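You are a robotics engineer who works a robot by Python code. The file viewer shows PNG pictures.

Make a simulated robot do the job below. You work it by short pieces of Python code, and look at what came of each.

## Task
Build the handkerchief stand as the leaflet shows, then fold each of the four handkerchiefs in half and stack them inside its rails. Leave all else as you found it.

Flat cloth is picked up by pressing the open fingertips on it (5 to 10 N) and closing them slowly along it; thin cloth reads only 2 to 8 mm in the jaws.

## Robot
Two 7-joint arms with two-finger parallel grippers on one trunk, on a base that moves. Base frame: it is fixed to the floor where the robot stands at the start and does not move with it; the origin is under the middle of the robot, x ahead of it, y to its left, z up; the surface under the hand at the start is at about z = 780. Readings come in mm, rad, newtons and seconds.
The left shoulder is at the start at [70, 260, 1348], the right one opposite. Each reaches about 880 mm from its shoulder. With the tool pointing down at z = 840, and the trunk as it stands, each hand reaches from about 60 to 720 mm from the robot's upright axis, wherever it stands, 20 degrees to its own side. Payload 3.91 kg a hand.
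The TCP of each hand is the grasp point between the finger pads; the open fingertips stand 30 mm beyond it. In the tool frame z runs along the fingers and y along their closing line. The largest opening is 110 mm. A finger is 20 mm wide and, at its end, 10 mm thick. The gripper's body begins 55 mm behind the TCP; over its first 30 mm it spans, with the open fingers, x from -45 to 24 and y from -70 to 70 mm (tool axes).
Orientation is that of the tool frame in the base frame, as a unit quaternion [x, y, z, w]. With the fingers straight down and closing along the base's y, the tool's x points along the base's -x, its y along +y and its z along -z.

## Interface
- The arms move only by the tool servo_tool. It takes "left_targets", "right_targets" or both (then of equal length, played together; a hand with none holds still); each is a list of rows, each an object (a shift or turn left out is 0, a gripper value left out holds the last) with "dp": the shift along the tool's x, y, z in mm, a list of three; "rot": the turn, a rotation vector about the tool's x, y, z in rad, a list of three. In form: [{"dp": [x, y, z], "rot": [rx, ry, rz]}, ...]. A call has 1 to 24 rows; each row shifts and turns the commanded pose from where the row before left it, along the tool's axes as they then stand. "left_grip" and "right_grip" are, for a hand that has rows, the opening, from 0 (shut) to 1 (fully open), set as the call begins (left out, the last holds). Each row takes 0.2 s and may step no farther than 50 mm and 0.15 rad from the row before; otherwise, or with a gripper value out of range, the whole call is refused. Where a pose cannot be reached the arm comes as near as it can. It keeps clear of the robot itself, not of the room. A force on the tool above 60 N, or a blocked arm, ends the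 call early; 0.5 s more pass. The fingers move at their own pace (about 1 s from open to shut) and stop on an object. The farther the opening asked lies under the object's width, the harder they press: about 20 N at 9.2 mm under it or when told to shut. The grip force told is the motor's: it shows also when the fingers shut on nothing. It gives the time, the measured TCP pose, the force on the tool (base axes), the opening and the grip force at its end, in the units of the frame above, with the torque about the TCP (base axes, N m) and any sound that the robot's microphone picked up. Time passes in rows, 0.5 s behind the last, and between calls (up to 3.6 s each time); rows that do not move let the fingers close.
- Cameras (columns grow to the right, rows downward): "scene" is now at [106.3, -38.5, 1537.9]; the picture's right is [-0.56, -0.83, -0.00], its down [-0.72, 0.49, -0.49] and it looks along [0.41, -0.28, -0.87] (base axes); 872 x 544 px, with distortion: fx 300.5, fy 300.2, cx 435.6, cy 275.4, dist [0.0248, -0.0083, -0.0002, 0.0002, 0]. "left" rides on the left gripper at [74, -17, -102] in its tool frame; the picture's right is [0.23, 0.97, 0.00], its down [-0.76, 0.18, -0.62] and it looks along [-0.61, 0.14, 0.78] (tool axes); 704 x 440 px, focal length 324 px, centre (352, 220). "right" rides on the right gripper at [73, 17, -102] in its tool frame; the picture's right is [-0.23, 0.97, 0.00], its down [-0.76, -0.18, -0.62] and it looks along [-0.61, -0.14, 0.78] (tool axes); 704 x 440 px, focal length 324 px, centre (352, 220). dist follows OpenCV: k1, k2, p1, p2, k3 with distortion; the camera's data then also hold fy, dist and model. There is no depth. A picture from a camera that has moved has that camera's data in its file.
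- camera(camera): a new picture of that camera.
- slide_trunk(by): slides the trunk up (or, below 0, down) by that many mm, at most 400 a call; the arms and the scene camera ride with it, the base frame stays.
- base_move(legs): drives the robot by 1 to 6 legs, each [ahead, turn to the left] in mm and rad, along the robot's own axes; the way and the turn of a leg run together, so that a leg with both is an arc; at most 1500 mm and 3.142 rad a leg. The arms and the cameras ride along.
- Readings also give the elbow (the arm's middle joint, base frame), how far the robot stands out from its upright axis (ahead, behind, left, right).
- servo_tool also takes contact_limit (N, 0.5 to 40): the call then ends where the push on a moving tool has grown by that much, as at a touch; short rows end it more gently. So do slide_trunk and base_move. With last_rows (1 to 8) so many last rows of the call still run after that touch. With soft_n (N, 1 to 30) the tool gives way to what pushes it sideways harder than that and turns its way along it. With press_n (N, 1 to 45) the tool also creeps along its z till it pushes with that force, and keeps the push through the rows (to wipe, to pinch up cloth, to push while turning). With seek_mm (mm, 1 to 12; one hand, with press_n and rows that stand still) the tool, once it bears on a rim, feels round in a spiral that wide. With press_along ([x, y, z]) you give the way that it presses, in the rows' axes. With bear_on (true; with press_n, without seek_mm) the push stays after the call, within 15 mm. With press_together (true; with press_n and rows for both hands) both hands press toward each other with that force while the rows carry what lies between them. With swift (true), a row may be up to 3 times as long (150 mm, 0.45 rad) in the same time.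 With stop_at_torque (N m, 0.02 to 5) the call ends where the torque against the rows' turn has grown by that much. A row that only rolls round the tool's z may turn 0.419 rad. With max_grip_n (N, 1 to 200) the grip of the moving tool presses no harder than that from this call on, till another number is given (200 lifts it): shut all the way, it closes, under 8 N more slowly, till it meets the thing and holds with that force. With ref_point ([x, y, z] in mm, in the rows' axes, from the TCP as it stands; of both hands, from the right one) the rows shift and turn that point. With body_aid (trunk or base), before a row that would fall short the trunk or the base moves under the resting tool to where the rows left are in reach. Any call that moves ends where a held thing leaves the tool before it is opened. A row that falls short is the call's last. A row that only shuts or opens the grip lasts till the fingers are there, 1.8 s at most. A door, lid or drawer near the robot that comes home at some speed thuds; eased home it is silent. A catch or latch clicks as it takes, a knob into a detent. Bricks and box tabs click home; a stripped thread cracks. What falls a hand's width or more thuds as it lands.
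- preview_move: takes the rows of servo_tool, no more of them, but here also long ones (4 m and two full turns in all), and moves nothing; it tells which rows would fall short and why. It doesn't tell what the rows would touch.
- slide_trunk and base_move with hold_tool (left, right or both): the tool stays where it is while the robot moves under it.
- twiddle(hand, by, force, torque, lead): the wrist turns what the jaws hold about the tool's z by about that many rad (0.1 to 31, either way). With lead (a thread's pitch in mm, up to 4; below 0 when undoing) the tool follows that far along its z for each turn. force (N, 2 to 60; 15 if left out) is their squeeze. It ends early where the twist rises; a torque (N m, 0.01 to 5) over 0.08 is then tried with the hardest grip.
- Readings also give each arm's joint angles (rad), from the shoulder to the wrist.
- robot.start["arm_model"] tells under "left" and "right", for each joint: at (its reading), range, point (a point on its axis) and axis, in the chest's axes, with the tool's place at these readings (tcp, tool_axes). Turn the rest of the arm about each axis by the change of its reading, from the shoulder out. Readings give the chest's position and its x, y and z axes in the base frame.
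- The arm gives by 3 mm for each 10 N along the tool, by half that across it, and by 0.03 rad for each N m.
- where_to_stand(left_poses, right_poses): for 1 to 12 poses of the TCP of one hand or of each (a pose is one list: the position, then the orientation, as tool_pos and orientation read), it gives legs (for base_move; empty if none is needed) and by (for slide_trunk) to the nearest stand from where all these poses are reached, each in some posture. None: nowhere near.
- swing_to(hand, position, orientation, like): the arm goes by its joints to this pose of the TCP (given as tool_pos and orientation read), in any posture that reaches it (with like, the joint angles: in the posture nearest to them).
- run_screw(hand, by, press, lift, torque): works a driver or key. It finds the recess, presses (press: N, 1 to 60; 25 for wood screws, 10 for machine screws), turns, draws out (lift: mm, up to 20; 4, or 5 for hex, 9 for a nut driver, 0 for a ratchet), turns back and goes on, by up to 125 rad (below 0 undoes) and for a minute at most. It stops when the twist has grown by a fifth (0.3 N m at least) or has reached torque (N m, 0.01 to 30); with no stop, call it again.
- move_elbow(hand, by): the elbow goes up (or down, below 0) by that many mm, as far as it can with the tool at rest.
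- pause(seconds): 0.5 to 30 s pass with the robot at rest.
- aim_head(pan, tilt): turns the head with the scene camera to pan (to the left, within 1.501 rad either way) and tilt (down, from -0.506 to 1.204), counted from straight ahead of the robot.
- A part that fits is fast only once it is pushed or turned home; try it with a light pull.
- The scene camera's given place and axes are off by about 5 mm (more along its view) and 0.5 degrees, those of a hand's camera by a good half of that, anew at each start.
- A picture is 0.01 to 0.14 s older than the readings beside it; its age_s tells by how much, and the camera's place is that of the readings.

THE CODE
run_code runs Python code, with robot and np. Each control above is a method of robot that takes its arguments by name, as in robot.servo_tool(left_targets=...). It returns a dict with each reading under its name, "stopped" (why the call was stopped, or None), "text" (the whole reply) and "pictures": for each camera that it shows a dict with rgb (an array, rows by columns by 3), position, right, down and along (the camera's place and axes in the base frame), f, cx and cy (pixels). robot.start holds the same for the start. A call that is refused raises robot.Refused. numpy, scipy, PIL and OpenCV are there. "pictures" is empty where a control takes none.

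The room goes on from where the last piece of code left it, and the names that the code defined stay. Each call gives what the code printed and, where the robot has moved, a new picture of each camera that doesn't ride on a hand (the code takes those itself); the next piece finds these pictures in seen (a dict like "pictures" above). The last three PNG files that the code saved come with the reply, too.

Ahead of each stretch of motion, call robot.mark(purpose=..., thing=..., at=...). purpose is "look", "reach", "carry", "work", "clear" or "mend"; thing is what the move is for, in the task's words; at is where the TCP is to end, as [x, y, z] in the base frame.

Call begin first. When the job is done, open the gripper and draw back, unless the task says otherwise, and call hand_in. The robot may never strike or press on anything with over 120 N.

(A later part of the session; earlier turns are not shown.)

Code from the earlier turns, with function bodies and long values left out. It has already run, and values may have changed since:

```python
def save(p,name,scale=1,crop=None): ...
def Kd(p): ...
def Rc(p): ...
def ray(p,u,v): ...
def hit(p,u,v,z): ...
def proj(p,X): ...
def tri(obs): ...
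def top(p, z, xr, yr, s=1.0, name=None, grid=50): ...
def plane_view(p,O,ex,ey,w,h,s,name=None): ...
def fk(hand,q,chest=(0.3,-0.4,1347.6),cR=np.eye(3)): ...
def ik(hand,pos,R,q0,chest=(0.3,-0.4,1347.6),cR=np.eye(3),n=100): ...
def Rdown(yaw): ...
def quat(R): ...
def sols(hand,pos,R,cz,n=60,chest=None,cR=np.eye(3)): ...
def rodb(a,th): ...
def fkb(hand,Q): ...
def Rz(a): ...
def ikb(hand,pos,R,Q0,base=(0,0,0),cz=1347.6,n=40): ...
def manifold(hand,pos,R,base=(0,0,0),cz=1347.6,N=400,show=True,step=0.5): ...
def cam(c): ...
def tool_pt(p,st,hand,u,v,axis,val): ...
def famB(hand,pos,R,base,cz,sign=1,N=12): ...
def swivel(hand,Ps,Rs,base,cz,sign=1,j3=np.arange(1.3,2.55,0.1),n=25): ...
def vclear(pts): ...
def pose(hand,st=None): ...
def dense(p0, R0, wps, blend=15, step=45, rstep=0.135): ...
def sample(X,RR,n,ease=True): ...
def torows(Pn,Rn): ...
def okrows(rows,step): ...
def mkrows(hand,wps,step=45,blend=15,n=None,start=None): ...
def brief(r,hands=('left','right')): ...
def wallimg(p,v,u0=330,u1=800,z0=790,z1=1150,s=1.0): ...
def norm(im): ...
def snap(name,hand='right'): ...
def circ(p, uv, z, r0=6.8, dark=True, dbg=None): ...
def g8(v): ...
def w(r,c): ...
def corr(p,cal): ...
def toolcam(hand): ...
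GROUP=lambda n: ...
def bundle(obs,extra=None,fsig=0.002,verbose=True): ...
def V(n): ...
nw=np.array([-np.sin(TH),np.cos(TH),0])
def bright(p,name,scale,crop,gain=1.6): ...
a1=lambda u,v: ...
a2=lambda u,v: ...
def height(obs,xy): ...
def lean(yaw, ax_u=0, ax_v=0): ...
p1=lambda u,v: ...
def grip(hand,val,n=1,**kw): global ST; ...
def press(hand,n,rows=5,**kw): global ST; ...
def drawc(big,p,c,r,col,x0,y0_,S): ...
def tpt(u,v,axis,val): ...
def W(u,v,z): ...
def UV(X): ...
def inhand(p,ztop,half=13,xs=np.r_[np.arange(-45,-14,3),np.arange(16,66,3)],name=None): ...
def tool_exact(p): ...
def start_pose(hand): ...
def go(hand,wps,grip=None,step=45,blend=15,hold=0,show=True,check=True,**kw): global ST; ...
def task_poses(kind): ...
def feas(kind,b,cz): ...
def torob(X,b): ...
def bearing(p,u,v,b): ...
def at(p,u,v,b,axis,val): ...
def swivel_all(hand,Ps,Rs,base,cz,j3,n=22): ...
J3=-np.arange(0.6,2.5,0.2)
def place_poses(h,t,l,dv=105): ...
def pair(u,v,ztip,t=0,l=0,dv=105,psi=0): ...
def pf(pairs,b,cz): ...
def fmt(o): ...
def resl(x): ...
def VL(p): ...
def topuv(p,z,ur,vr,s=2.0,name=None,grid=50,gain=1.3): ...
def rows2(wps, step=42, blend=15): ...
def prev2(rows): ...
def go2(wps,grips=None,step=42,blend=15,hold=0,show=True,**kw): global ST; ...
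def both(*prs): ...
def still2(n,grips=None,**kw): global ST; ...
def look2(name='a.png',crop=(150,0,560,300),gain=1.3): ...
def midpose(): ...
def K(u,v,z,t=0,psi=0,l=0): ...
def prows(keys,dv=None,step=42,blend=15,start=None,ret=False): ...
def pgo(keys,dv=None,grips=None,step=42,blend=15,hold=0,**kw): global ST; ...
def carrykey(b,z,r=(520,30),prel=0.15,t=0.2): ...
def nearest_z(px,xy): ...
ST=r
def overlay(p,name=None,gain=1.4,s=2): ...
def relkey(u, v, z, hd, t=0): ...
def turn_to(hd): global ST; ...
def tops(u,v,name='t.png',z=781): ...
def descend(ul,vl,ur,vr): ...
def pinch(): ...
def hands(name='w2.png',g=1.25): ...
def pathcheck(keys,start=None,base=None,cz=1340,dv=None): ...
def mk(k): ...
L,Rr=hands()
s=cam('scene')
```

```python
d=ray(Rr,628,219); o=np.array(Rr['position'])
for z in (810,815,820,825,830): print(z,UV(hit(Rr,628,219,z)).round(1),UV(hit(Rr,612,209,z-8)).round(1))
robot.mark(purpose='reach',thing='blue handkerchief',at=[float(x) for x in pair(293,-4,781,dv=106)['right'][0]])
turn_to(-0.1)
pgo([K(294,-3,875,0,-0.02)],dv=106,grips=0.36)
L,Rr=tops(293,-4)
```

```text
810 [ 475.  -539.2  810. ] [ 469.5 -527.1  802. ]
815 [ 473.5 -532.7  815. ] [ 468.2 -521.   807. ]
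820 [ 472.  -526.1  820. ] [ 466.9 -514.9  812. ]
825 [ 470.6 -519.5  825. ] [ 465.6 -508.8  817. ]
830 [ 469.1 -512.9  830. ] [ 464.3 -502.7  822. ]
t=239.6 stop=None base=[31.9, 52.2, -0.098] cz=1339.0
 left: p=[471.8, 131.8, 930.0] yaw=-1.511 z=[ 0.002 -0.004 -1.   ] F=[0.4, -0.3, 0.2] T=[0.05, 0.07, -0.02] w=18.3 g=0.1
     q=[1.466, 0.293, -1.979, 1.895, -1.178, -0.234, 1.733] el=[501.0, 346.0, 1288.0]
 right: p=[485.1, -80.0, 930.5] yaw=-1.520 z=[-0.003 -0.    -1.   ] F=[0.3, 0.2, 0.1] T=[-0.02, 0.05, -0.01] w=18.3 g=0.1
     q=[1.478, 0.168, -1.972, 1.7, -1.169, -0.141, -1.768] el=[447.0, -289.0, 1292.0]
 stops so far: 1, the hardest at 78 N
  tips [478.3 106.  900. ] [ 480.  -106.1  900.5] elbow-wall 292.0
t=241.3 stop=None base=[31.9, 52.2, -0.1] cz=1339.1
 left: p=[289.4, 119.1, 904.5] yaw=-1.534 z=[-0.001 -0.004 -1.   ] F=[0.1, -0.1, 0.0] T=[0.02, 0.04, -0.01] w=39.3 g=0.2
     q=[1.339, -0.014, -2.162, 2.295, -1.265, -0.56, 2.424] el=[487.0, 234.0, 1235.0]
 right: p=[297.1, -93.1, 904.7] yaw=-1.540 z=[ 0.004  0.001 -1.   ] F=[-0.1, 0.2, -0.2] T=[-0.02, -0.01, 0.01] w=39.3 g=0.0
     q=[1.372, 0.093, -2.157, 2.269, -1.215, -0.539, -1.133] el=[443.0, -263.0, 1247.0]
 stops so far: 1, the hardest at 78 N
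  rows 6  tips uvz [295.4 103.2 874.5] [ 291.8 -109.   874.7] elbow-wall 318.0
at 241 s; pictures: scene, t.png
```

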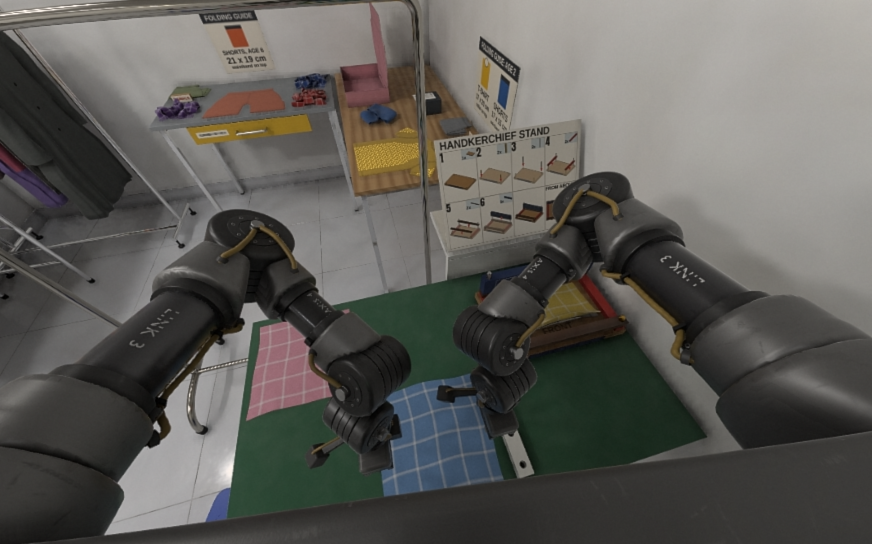

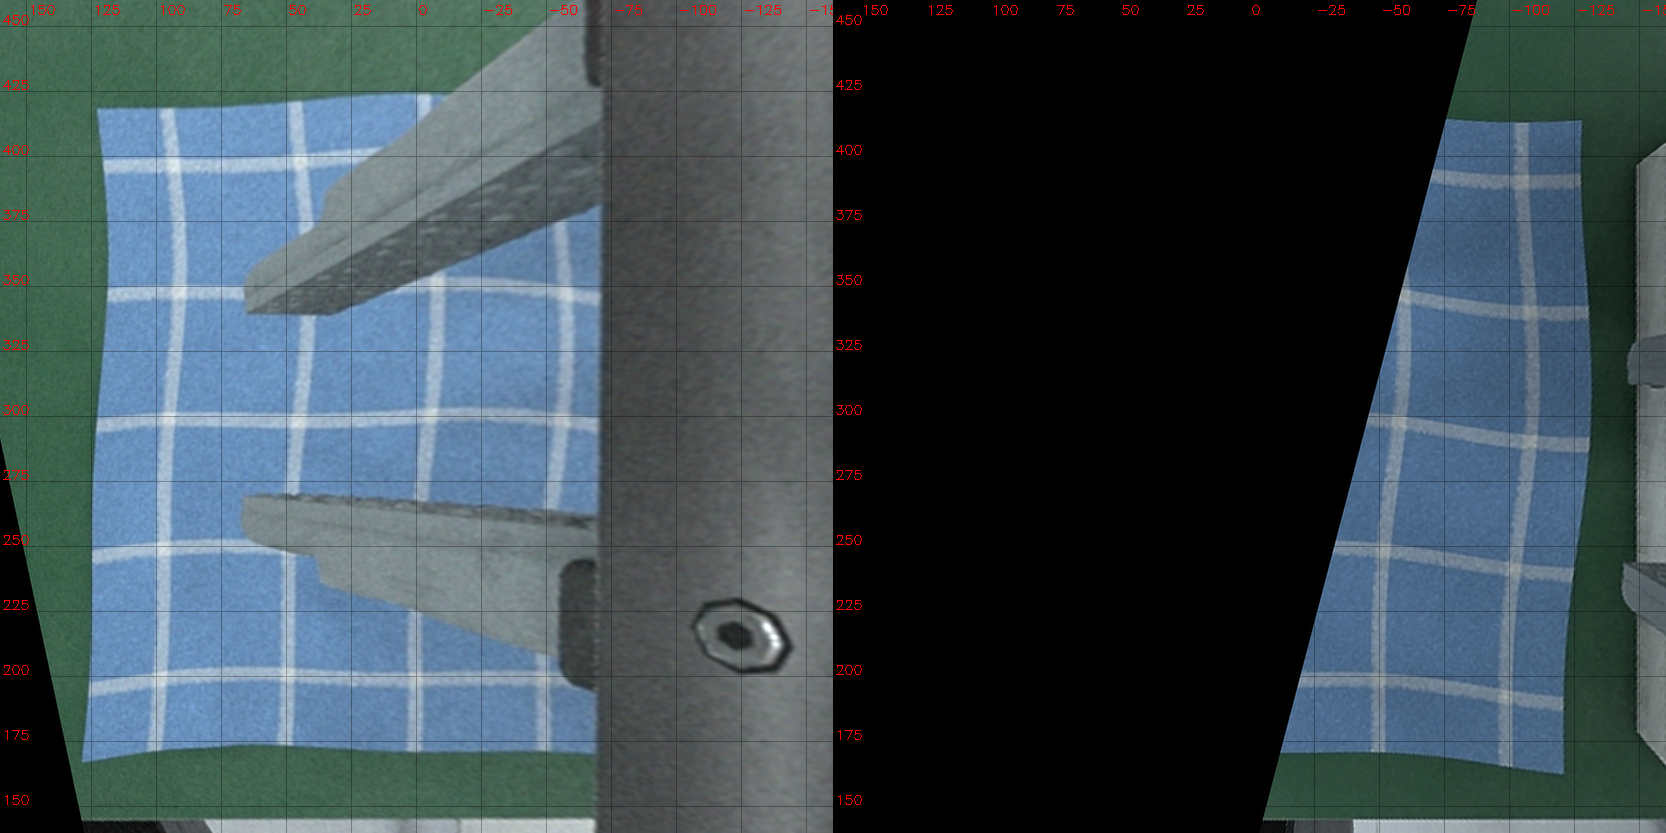

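```python
PK=descend(294,102.5,288.2,-109.5)
f=[ST[h+'_ft_force'][2] for h in ('left','right')]; assert all(4<x<11 for x in f),f
pinch()
u0,v0,psi0=PK
robot.mark(purpose='work',thing='blue handkerchief (fold in half)',at=[float(x) for x in pair(540,v0,988,0.2)['right'][0]])
pgo([K(u0,v0,908,0,psi0),K(400,v0,958,0.1,0),K(540,v0,990,0.2,0.05)],dv=105.4,step=32,blend=10)
hands();
```

```text
t=242.4 stop=None base=[31.9, 52.2, -0.1] cz=1339.1
 left: p=[288.2, 119.1, 812.6] yaw=-1.545 z=[-0.002  0.007 -1.   ] F=[0.5, -0.1, 0.4] T=[0.02, 0.06, 0.0] w=39.3 g=0.1
     q=[1.129, 0.056, -2.224, 2.009, -1.134, -0.674, 2.073] el=[461.0, 264.0, 1160.0]
 right: p=[294.1, -93.4, 812.4] yaw=-1.543 z=[-0.003 -0.003 -1.   ] F=[0.0, 0.0, -0.2] T=[0.01, 0.0, 0.0] w=39.3 g=0.1
     q=[1.161, 0.147, -2.211, 1.993, -1.077, -0.644, -1.452] el=[412.0, -281.0, 1171.0]
 stops so far: 1, the hardest at 78 N
  rows 3  tips uvz [294.2 103.6 782.6] [ 288.5 -109.2  782.4] elbow-wall 302.0
t=243.5 stop=None base=[31.9, 52.2, -0.1] cz=1339.1
 left: p=[288.2, 119.0, 811.2] yaw=-1.545 z=[-0.     0.006 -1.   ] F=[0.5, -0.1, 6.8] T=[0.05, 0.07, 0.01] w=39.3 g=0.0
     q=[1.126, 0.059, -2.224, 2.004, -1.131, -0.677, 2.065] el=[460.0, 265.0, 1159.0]
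 right: p=[293.8, -93.6, 810.9] yaw=-1.543 z=[ 0.    -0.003 -1.   ] F=[2.4, -0.5, 7.5] T=[-0.07, 0.07, 0.02] w=39.3 g=0.0
     q=[1.157, 0.148, -2.213, 1.988, -1.073, -0.649, -1.457] el=[411.0, -282.0, 1170.0]
 left_mean force: [0.53, -0.07, 5.34]
 right_mean force: [1.44, -0.37, 4.69]
 stops so far: 1, the hardest at 78 N
     uvz [294.2 103.3 811.2] [ 288.3 -109.3  810.9]
t=248.5 stop=None base=[31.9, 52.2, -0.1] cz=1339.1
 left: p=[288.3, 118.7, 811.2] yaw=-1.551 z=[ 0.003  0.006 -1.   ] F=[1.0, -0.1, 3.1] T=[0.0, 0.05, 0.0] w=2.3 g=8.1
     q=[1.126, 0.058, -2.224, 2.004, -1.134, -0.679, 2.065] el=[460.0, 265.0, 1159.0]
 right: p=[293.2, -93.0, 810.9] yaw=-1.543 z=[-0.001 -0.004 -1.   ] F=[-0.4, -1.2, 11.4] T=[-0.02, -0.02, -0.01] w=2.3 g=8.7
     q=[1.155, 0.145, -2.211, 1.988, -1.079, -0.648, -1.452] el=[411.0, -280.0, 1170.0]
 left_mean force: [0.97, 0.13, 6.68]
 right_mean force: [-0.14, -0.32, 6.97]
 stops so far: 1, the hardest at 78 N
     uvz [294.3 103.  811.2] [ 287.8 -108.7  810.9]
t=252.0 stop=None base=[31.9, 52.2, -0.1] cz=1338.5
 left: p=[523.0, 132.3, 1016.7] yaw=-1.462 z=[ 0.196  0.016 -0.98 ] F=[0.8, -0.6, 0.2] T=[-0.04, 0.11, -0.02] w=2.1 g=8.4
     q=[1.721, 0.262, -2.028, 1.988, -1.189, -0.22, 1.899] el=[504.0, 335.0, 1380.0]
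 right: p=[545.5, -80.2, 1017.1] yaw=-1.467 z=[ 0.2   0.02 -0.98] F=[-0.2, 1.0, -0.3] T=[-0.02, 0.0, -0.02] w=2.3 g=8.2
     q=[1.669, 0.194, -1.948, 1.761, -1.159, -0.171, -1.792] el=[447.0, -299.0, 1364.0]
 stops so far: 1, the hardest at 78 N
  rows 14  tips uvz [535.3 104.1 987.3] [ 546.4 -109.2  987.7] elbow-wall 282.0
at 252 s; pictures: scene, w1.png, w2.png
```

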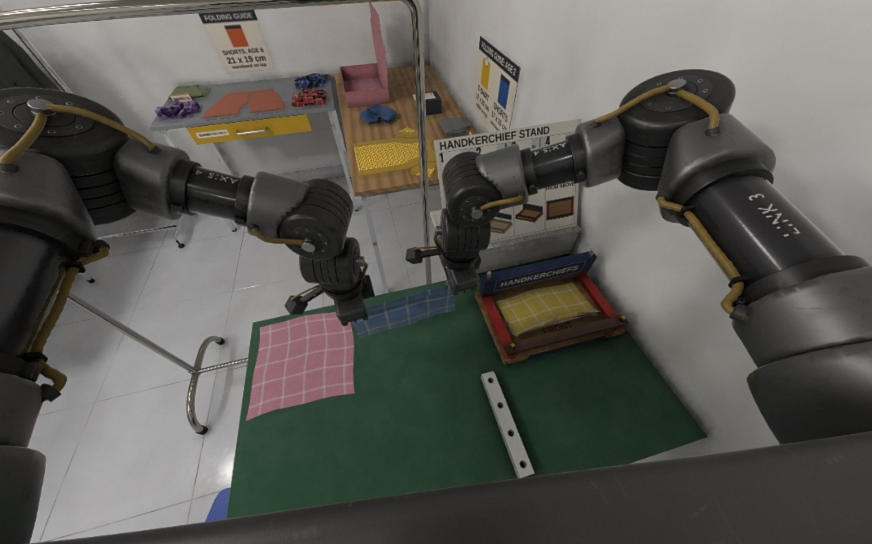

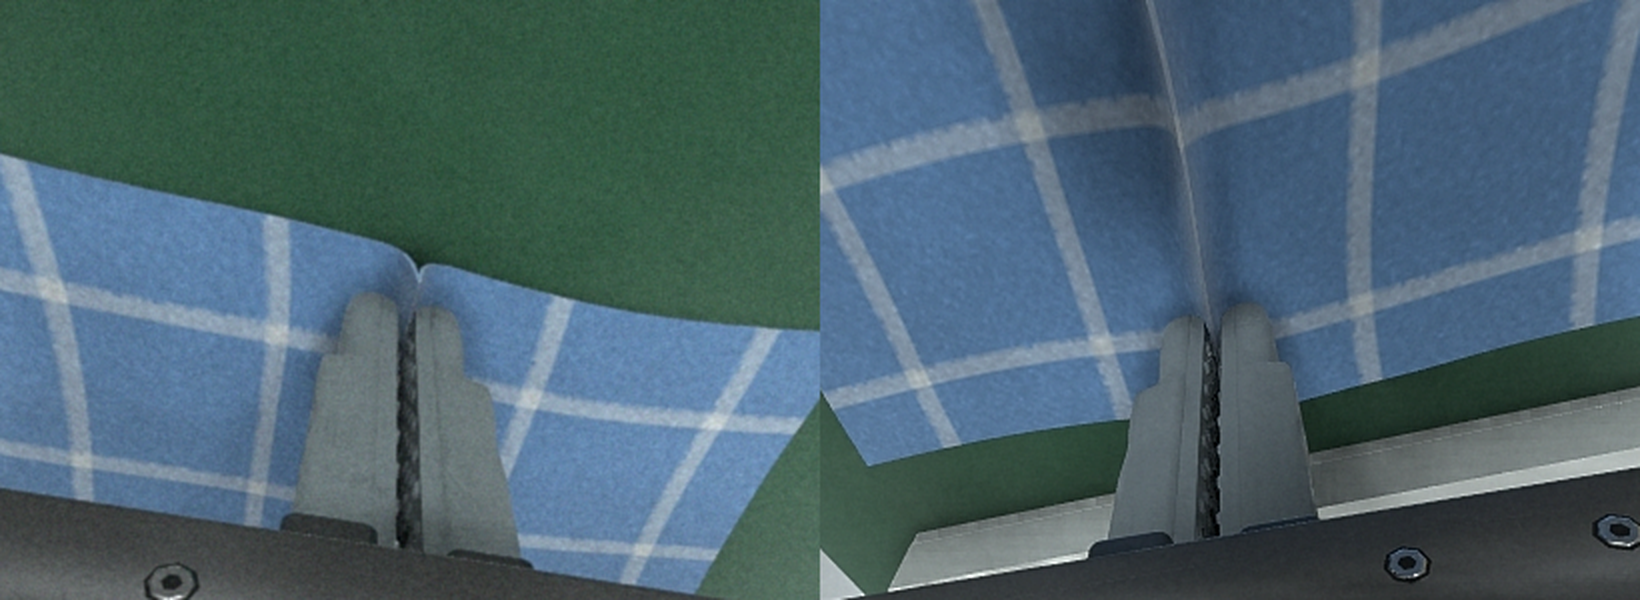

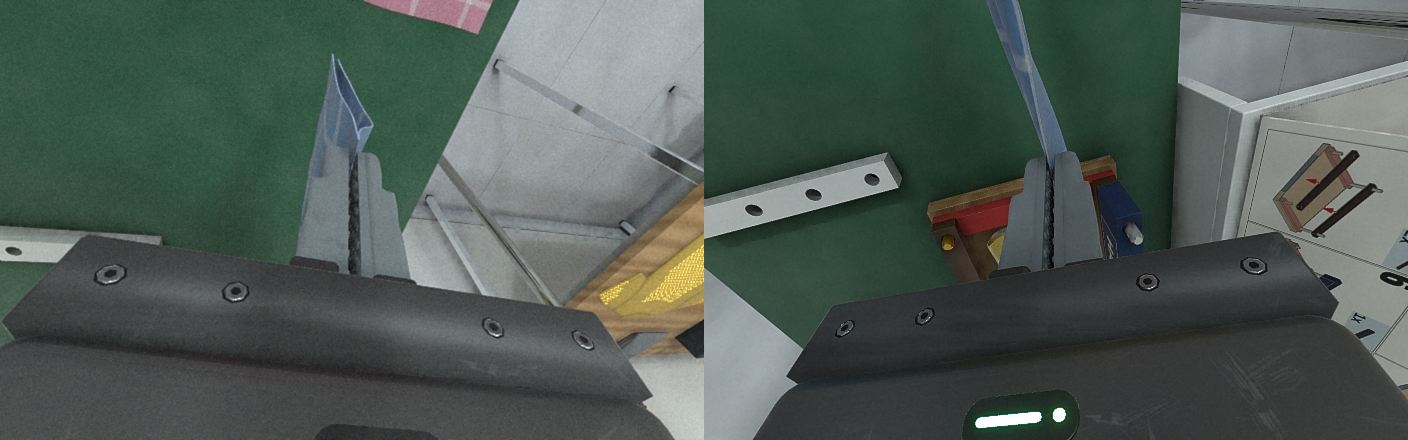

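```python
robot.mark(purpose='carry',thing='blue handkerchief',at=[float(x) for x in pair(480,-395,825,0.39)['right'][0]])
e=torob(ST['right_elbow'],ST['robot x, y, heading']); ew=(np.array([32,52,0])+Rz(-0.6)@e)@nw+605; print('elbow-wall after',ew); assert ew>110
turn_to(-0.585)
pgo([K(530,-395,980,0.42),K(588,-395,931,0.45)],dv=105.2,step=32,blend=14)
L,Rr=hands(); overlay(L,'o1.png'); overlay(Rr,'o2.png');
```

```text
elbow-wall after 138.14583333725375
t=254.3 stop=None base=[31.9, 50.0, -0.583] cz=1338.5
 left: p=[505.8, -105.4, 1016.7] yaw=-1.944 z=[ 0.181 -0.074 -0.981] F=[0.0, -1.0, 0.3] T=[0.01, 0.06, 0.0] w=2.1 g=8.8
     q=[1.719, 0.264, -2.028, 1.986, -1.189, -0.22, 1.897] el=[583.0, 84.0, 1380.0]
 right: p=[426.7, -304.0, 1016.7] yaw=-1.945 z=[ 0.186 -0.071 -0.98 ] F=[0.3, 1.1, -0.4] T=[-0.03, -0.02, 0.0] w=2.3 g=8.7
     q=[1.667, 0.195, -1.948, 1.763, -1.157, -0.171, -1.794] el=[239.0, -452.0, 1363.0]
 stops so far: 1, the hardest at 78 N
  tips [ 504.7 -135.1  987.3] [ 415.1 -329.   987.3] elbow-wall 141.0
t=257.2 stop=None base=[31.9, 50.0, -0.583] cz=1338.9
 left: p=[589.9, -258.2, 958.0] yaw=-1.519 z=[ 0.436  0.021 -0.899] F=[0.6, -0.5, 0.4] T=[0.06, 0.12, 0.01] w=2.1 g=8.6
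     q=[1.529, -0.202, -2.162, 0.993, -1.194, -0.157, 1.904] el=[483.0, -57.0, 1307.0]
 right: p=[601.1, -468.1, 958.2] yaw=-1.519 z=[ 0.431  0.021 -0.902] F=[-0.1, 0.0, 0.3] T=[0.02, 0.01, 0.0] w=2.3 g=8.1
     q=[1.452, 0.047, -2.149, 0.616, -0.637, 0.319, -2.911] el=[267.0, -407.0, 1277.0]
 stops so far: 1, the hardest at 78 N
  rows 11  tips uvz [ 588.2 -289.7  931. ] [ 587.9 -499.9  931.1] elbow-wall 184.0
at 257 s; pictures: scene, w2.png, o1.png, o2.png
```

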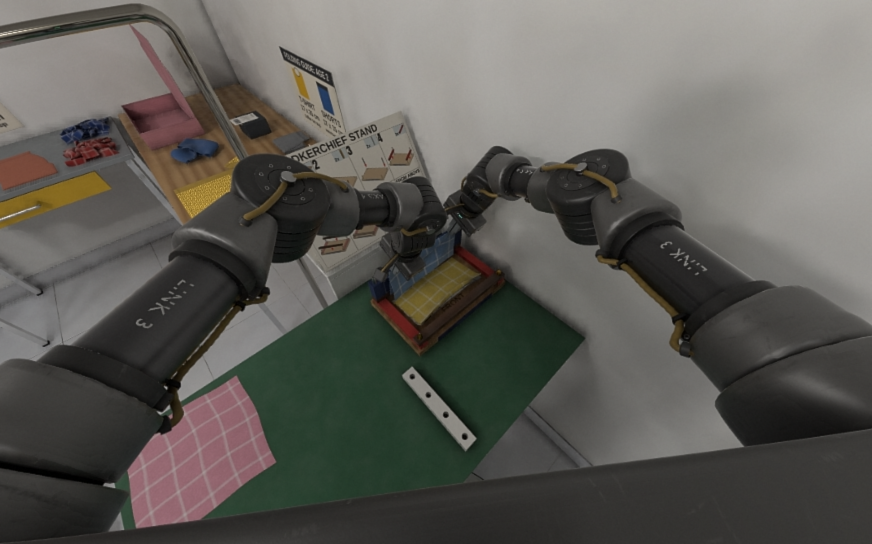

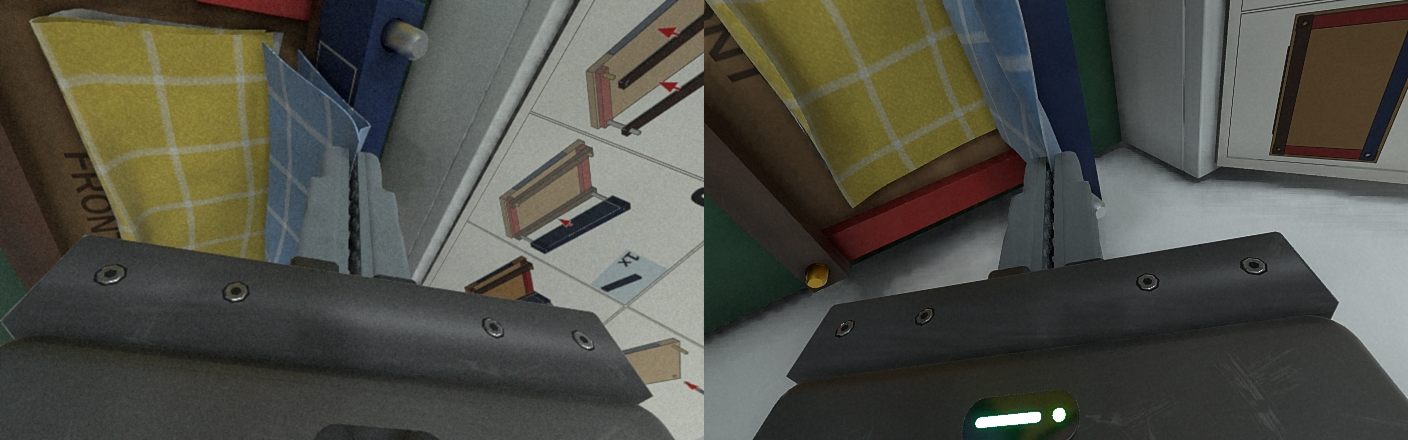

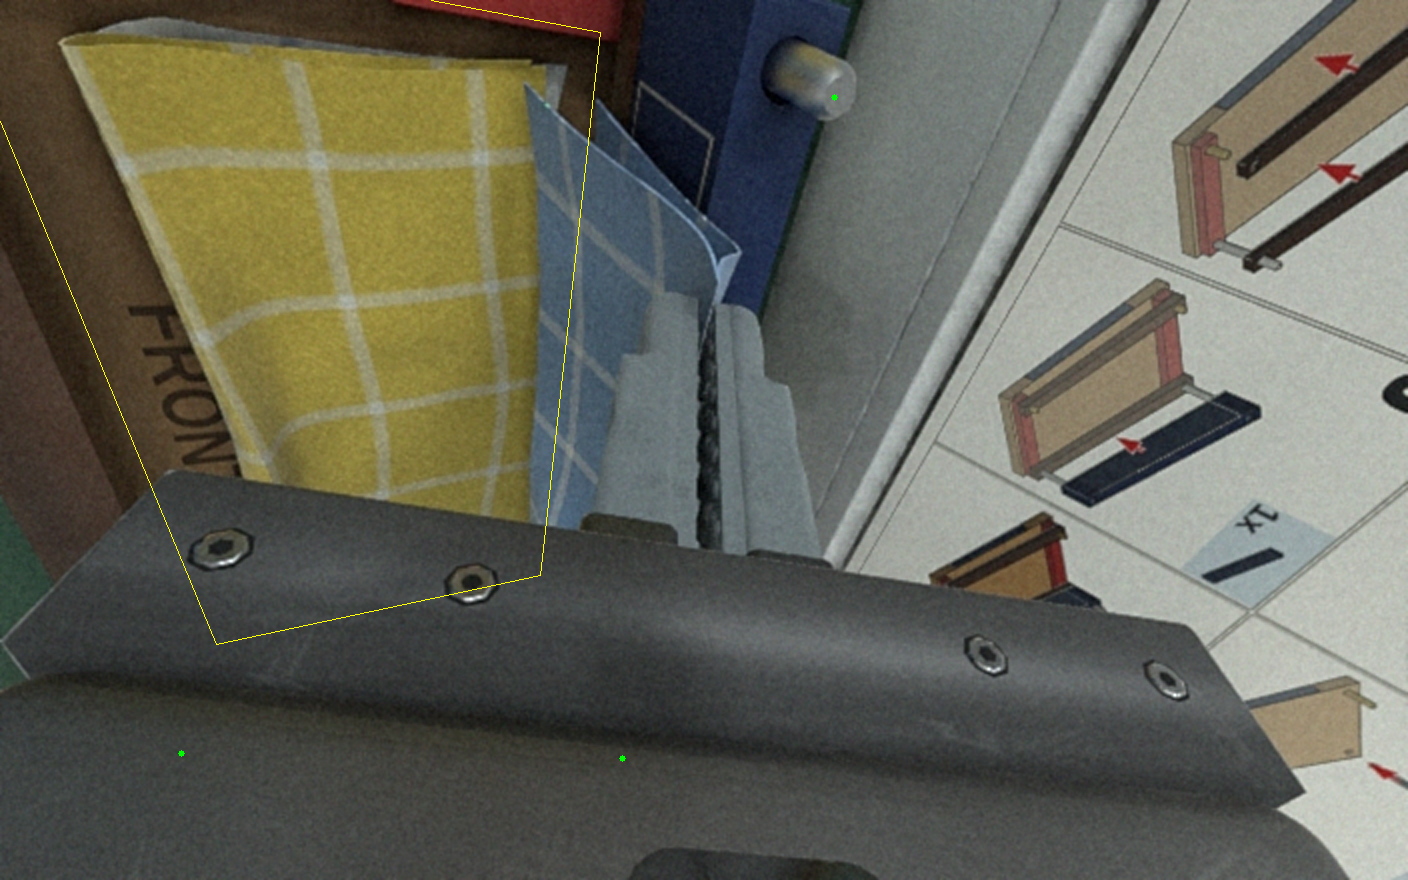

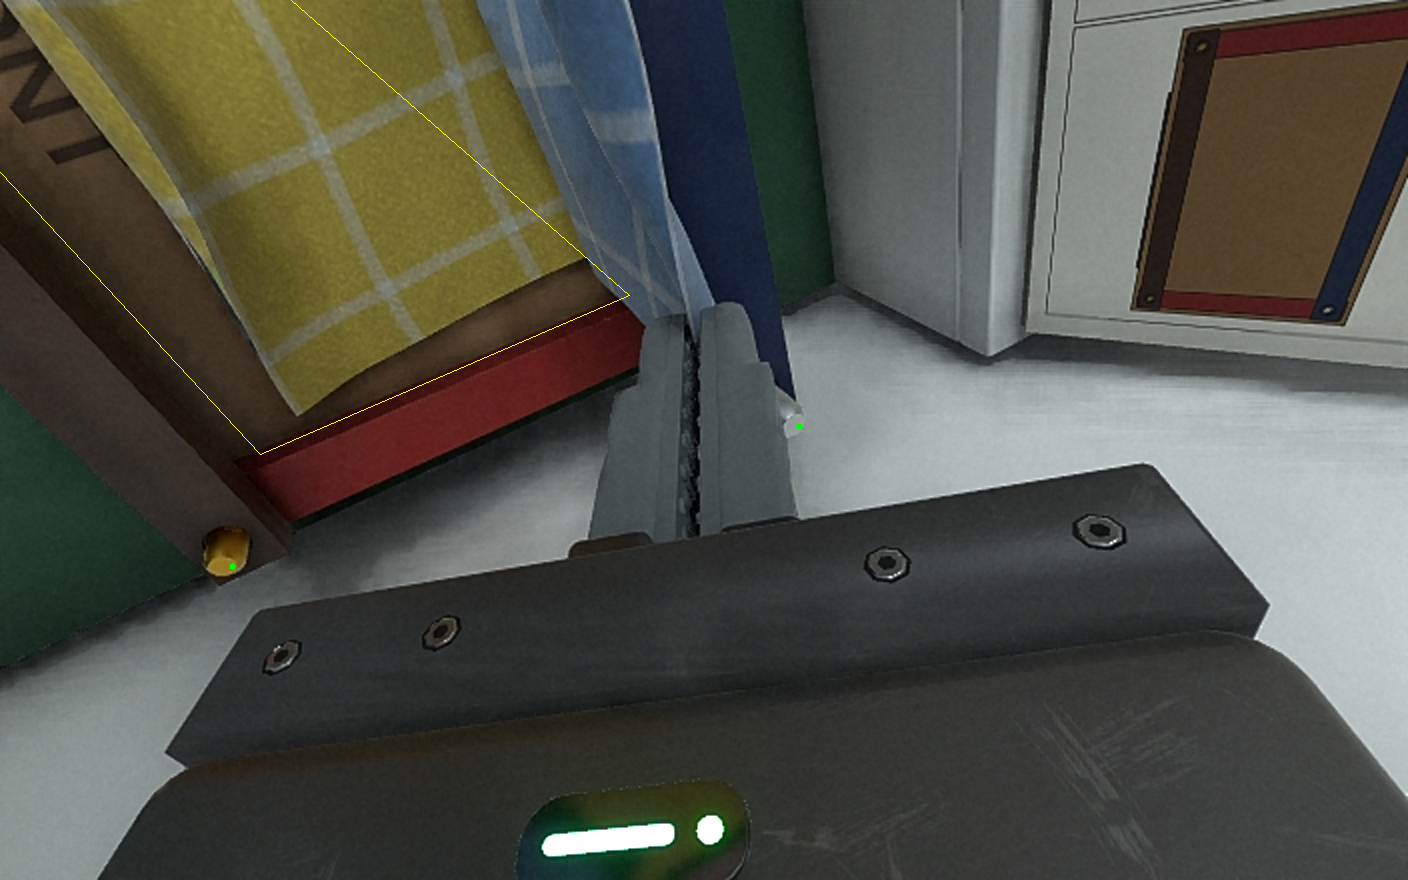

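```python
pgo([K(594,-395,918,0.45),K(558,-395,907,0.45),K(478,-395,823,0.40)],step=18,blend=4)
L,Rr=hands(); overlay(L,'o1.png'); overlay(Rr,'o2.png');
```

```text
t=260.5 stop=None base=[31.9, 50.0, -0.583] cz=1337.7
 left: p=[481.2, -264.5, 851.4] yaw=-1.516 z=[ 0.385  0.019 -0.923] F=[1.1, -0.3, 0.3] T=[0.03, 0.15, 0.01] w=2.1 g=8.4
     q=[1.26, -0.321, -2.093, 0.883, -1.203, -0.349, 1.944] el=[430.0, -74.0, 1216.0]
 right: p=[492.8, -473.8, 850.8] yaw=-1.514 z=[ 0.394  0.026 -0.919] F=[0.0, 0.1, -0.2] T=[0.01, -0.01, -0.01] w=2.3 g=8.2
     q=[1.335, 0.302, -2.142, 1.019, -0.504, 0.037, -2.923] el=[198.0, -476.0, 1235.0]
 stops so far: 1, the hardest at 78 N
  rows 11  tips uvz [ 477.8 -290.1  823.7] [ 478.4 -499.6  823.2] elbow-wall 119.0
at 260 s; pictures: scene, w2.png, o1.png, o2.png
```

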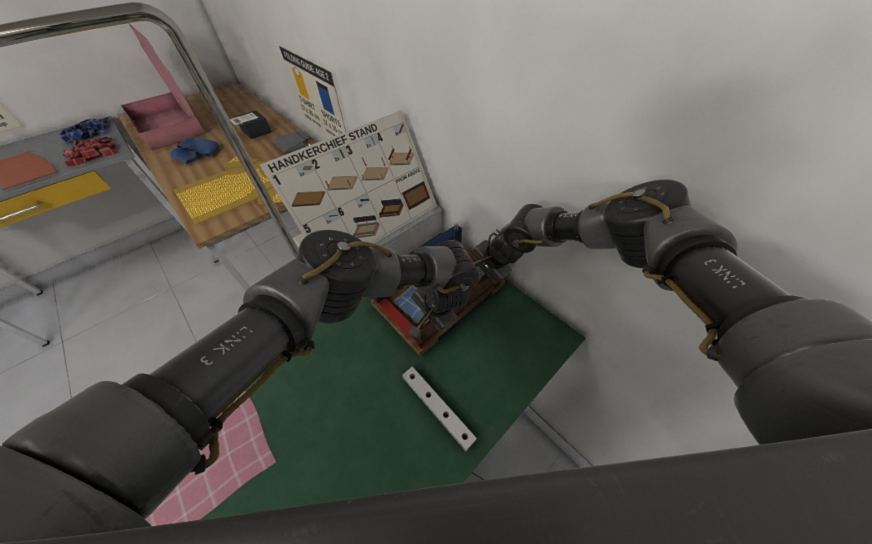

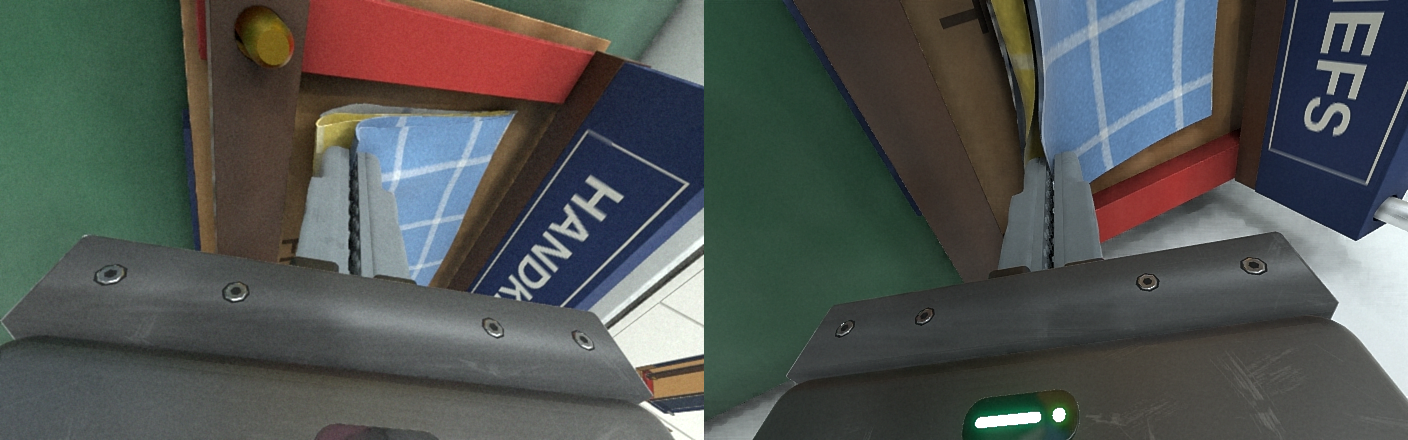

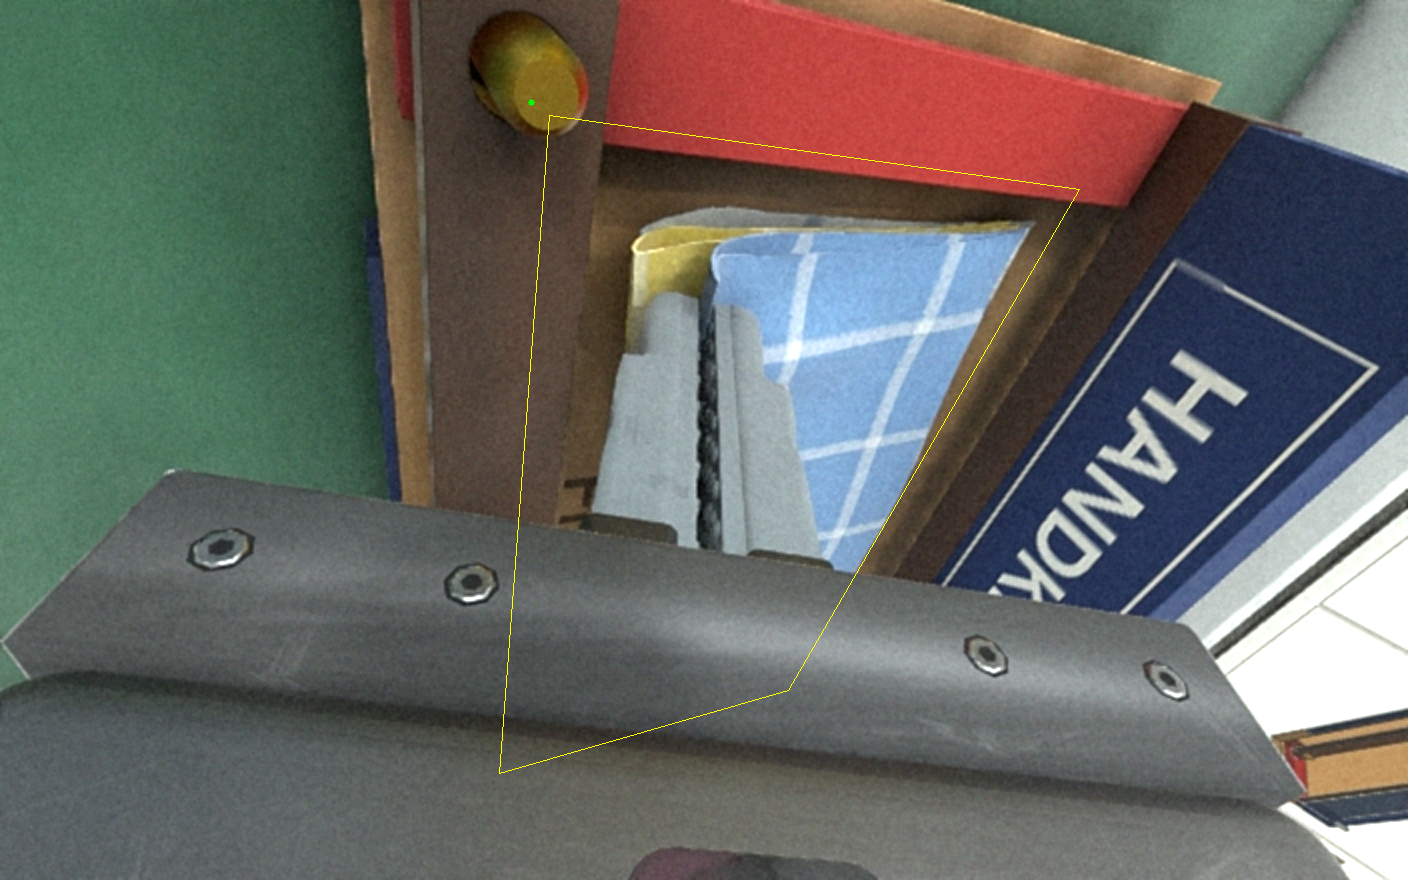

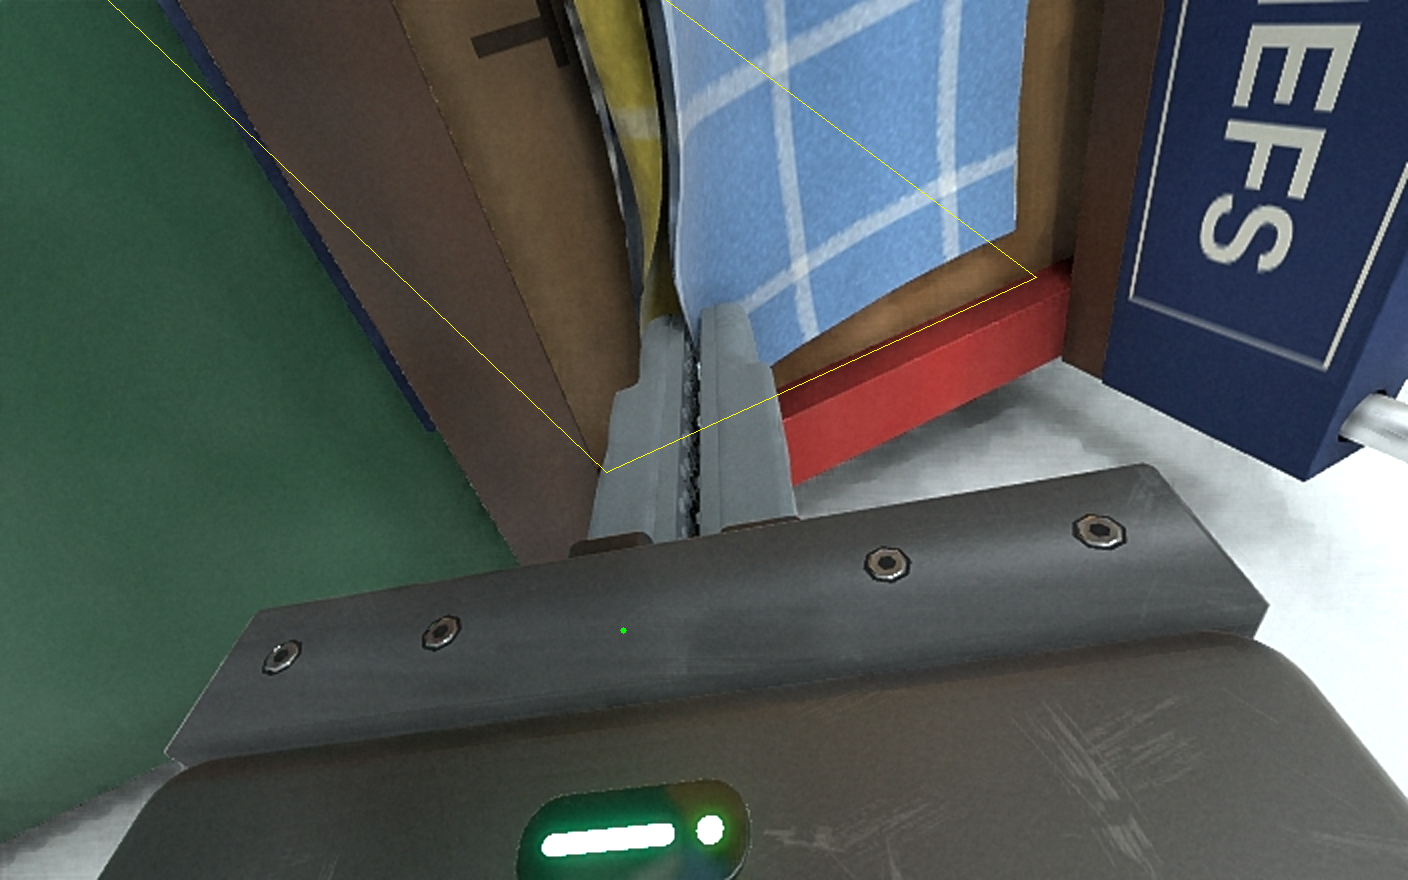

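```python
robot.mark(purpose='clear',thing='blue handkerchief',at=[float(x) for x in pair(484,-360,897,0.3)['right'][0]])
still2(1,grips=0.165); hands('w1.png')
pgo([K(467,-395,855,0.39),K(486,-360,897,0.3,-0.1),relkey(560,0,925,-0.1)],dv=106,step=36,blend=8)
L,Rr=hands(); s=cam('scene'); bright(s,'s.png',5,(350,220,530,380),1.5)
```

```text
t=261.2 stop=None base=[31.9, 50.0, -0.583] cz=1337.7
 left: p=[481.7, -263.9, 851.2] yaw=-1.516 z=[ 0.385  0.019 -0.923] F=[1.0, -0.4, 0.3] T=[0.05, 0.15, 0.02] w=18.3 g=0.0
     q=[1.26, -0.318, -2.093, 0.887, -1.203, -0.351, 1.946] el=[431.0, -73.0, 1216.0]
 right: p=[493.0, -474.0, 850.4] yaw=-1.518 z=[ 0.392  0.02  -0.92 ] F=[-0.4, 0.2, -0.4] T=[-0.01, -0.07, -0.02] w=18.3 g=0.0
     q=[1.335, 0.298, -2.143, 1.016, -0.51, 0.035, -2.918] el=[199.0, -475.0, 1235.0]
 left_mean force: [0.92, -0.39, 0.28]
 right_mean force: [-0.19, 0.04, -0.21]
 stops so far: 1, the hardest at 78 N
     uvz [ 466.8 -289.5  851.2] [ 466.7 -499.9  850.4]
t=263.5 stop=None base=[31.9, 50.0, -0.583] cz=1342.5
 left: p=[533.4, -115.9, 955.7] yaw=-2.003 z=[ 0.003 -0.001 -1.   ] F=[0.7, -0.9, 0.1] T=[0.11, 0.09, -0.02] w=18.3 g=0.1
     q=[1.517, 0.293, -1.939, 1.634, -1.192, -0.079, 1.484] el=[588.0, 93.0, 1311.0]
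 right: p=[445.4, -308.4, 955.6] yaw=-1.997 z=[ 0.    -0.004 -1.   ] F=[-0.2, 0.3, -0.4] T=[-0.03, 0.0, 0.01] w=18.3 g=0.1
     q=[1.51, 0.103, -1.937, 1.379, -1.194, 0.005, -2.005] el=[260.0, -424.0, 1309.0]
 stops so far: 1, the hardest at 78 N
  rows 9  tips uvz [ 526.4 -144.5  925.7] [ 428.1 -332.1  925.6] elbow-wall 168.0
at 263 s; pictures: scene, w1.png, w2.png, s.png
```

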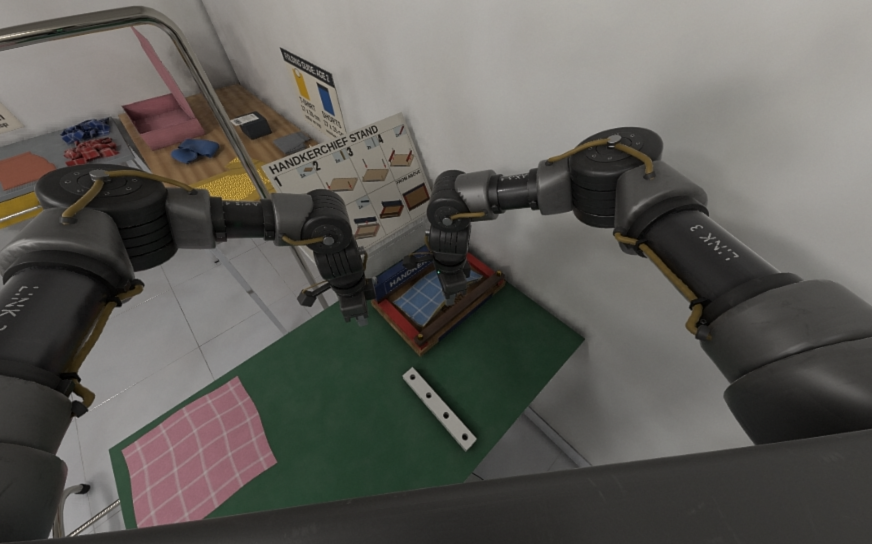

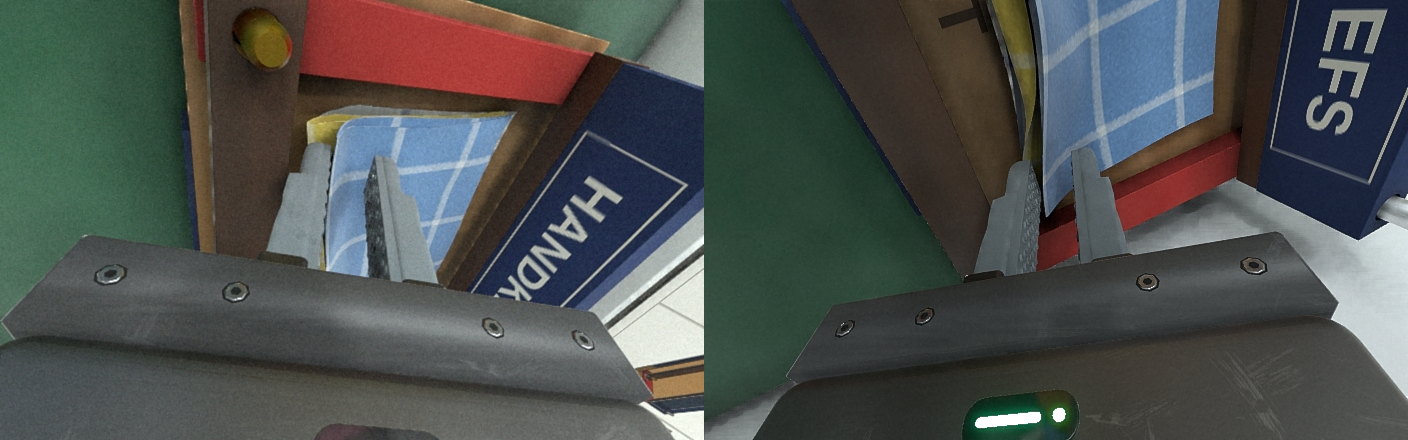

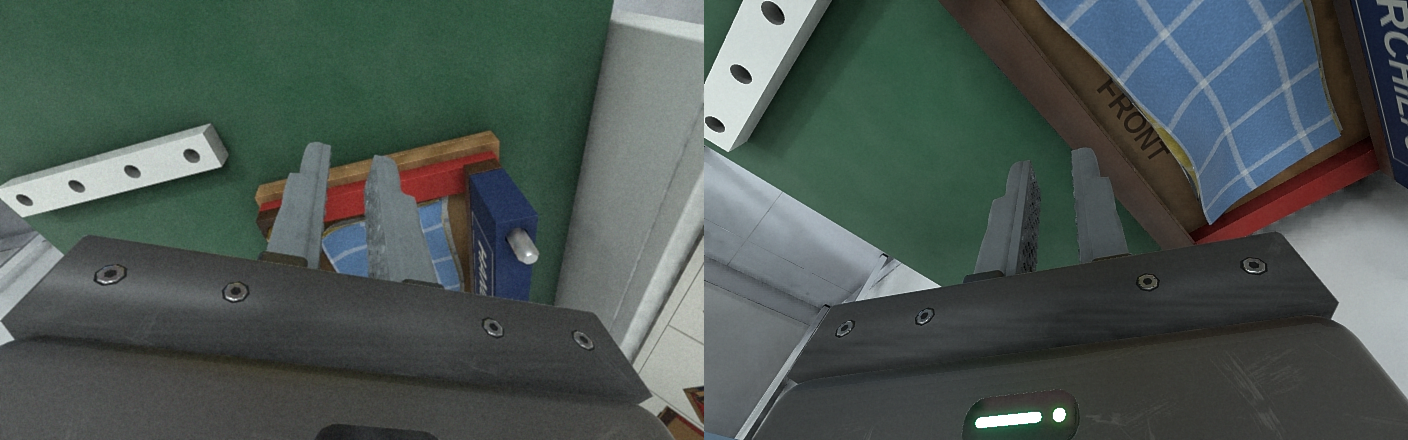

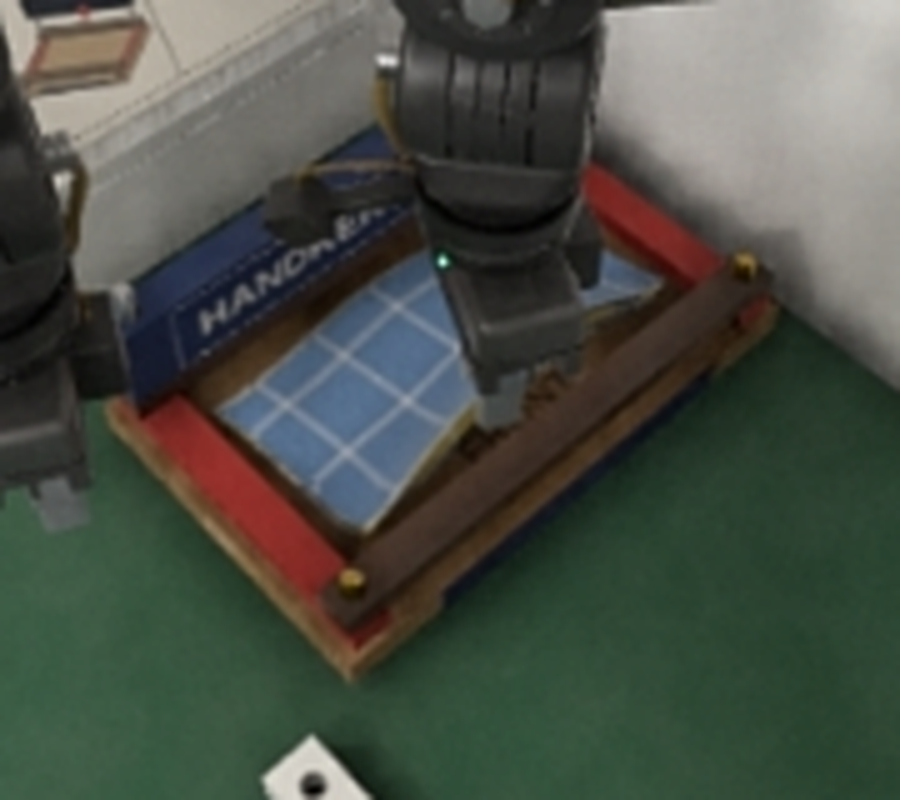

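```python
robot.mark(purpose='reach',thing='pink handkerchief',at=[float(x) for x in pair(571,279.5,781,dv=106)['right'][0]])
turn_to(0.36)
pgo([K(571,279.5,868,0,-0.029)],dv=106,grips=0.36)
L,Rr=tops(571,279.5)
```

```text
t=266.4 stop=None base=[35.3, 49.8, 0.374] cz=1342.6
 left: p=[456.6, 360.9, 954.9] yaw=-1.049 z=[ 0.001  0.002 -1.   ] F=[0.7, -0.1, 0.0] T=[-0.01, 0.1, -0.01] w=18.3 g=0.0
     q=[1.513, 0.293, -1.937, 1.632, -1.19, -0.079, 1.482] el=[317.0, 527.0, 1310.0]
 right: p=[563.1, 178.0, 955.0] yaw=-1.043 z=[ 0.004 -0.    -1.   ] F=[-0.6, -0.2, -0.1] T=[0.02, -0.08, 0.0] w=18.3 g=0.1
     q=[1.51, 0.101, -1.939, 1.374, -1.192, 0.007, -2.011] el=[549.0, -39.0, 1308.0]
 stops so far: 1, the hardest at 78 N
  tips [475.4 335.8 924.9] [572.  147.3 925. ] elbow-wall 536.0
t=268.0 stop=None base=[35.3, 49.8, 0.374] cz=1342.6
 left: p=[552.4, 415.7, 898.0] yaw=-1.551 z=[ 0.004 -0.001 -1.   ] F=[0.7, 0.1, 0.4] T=[-0.01, 0.1, -0.01] w=39.3 g=0.1
     q=[1.442, 0.101, -2.135, 0.955, -1.011, 0.208, 0.6] el=[347.0, 462.9, 1277.0]
 right: p=[557.3, 203.9, 898.0] yaw=-1.545 z=[-0.006  0.003 -1.   ] F=[-0.4, -0.2, 0.3] T=[0.03, -0.04, 0.0] w=39.3 g=0.1
     q=[1.361, 0.01, -1.899, 1.141, -1.183, -0.052, -1.642] el=[527.0, -11.0, 1254.0]
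 stops so far: 1, the hardest at 78 N
  rows 5  tips uvz [574.2 385.2 868. ] [567.3 173.6 868. ] elbow-wall 566.0
at 268 s; pictures: scene, t.png
```

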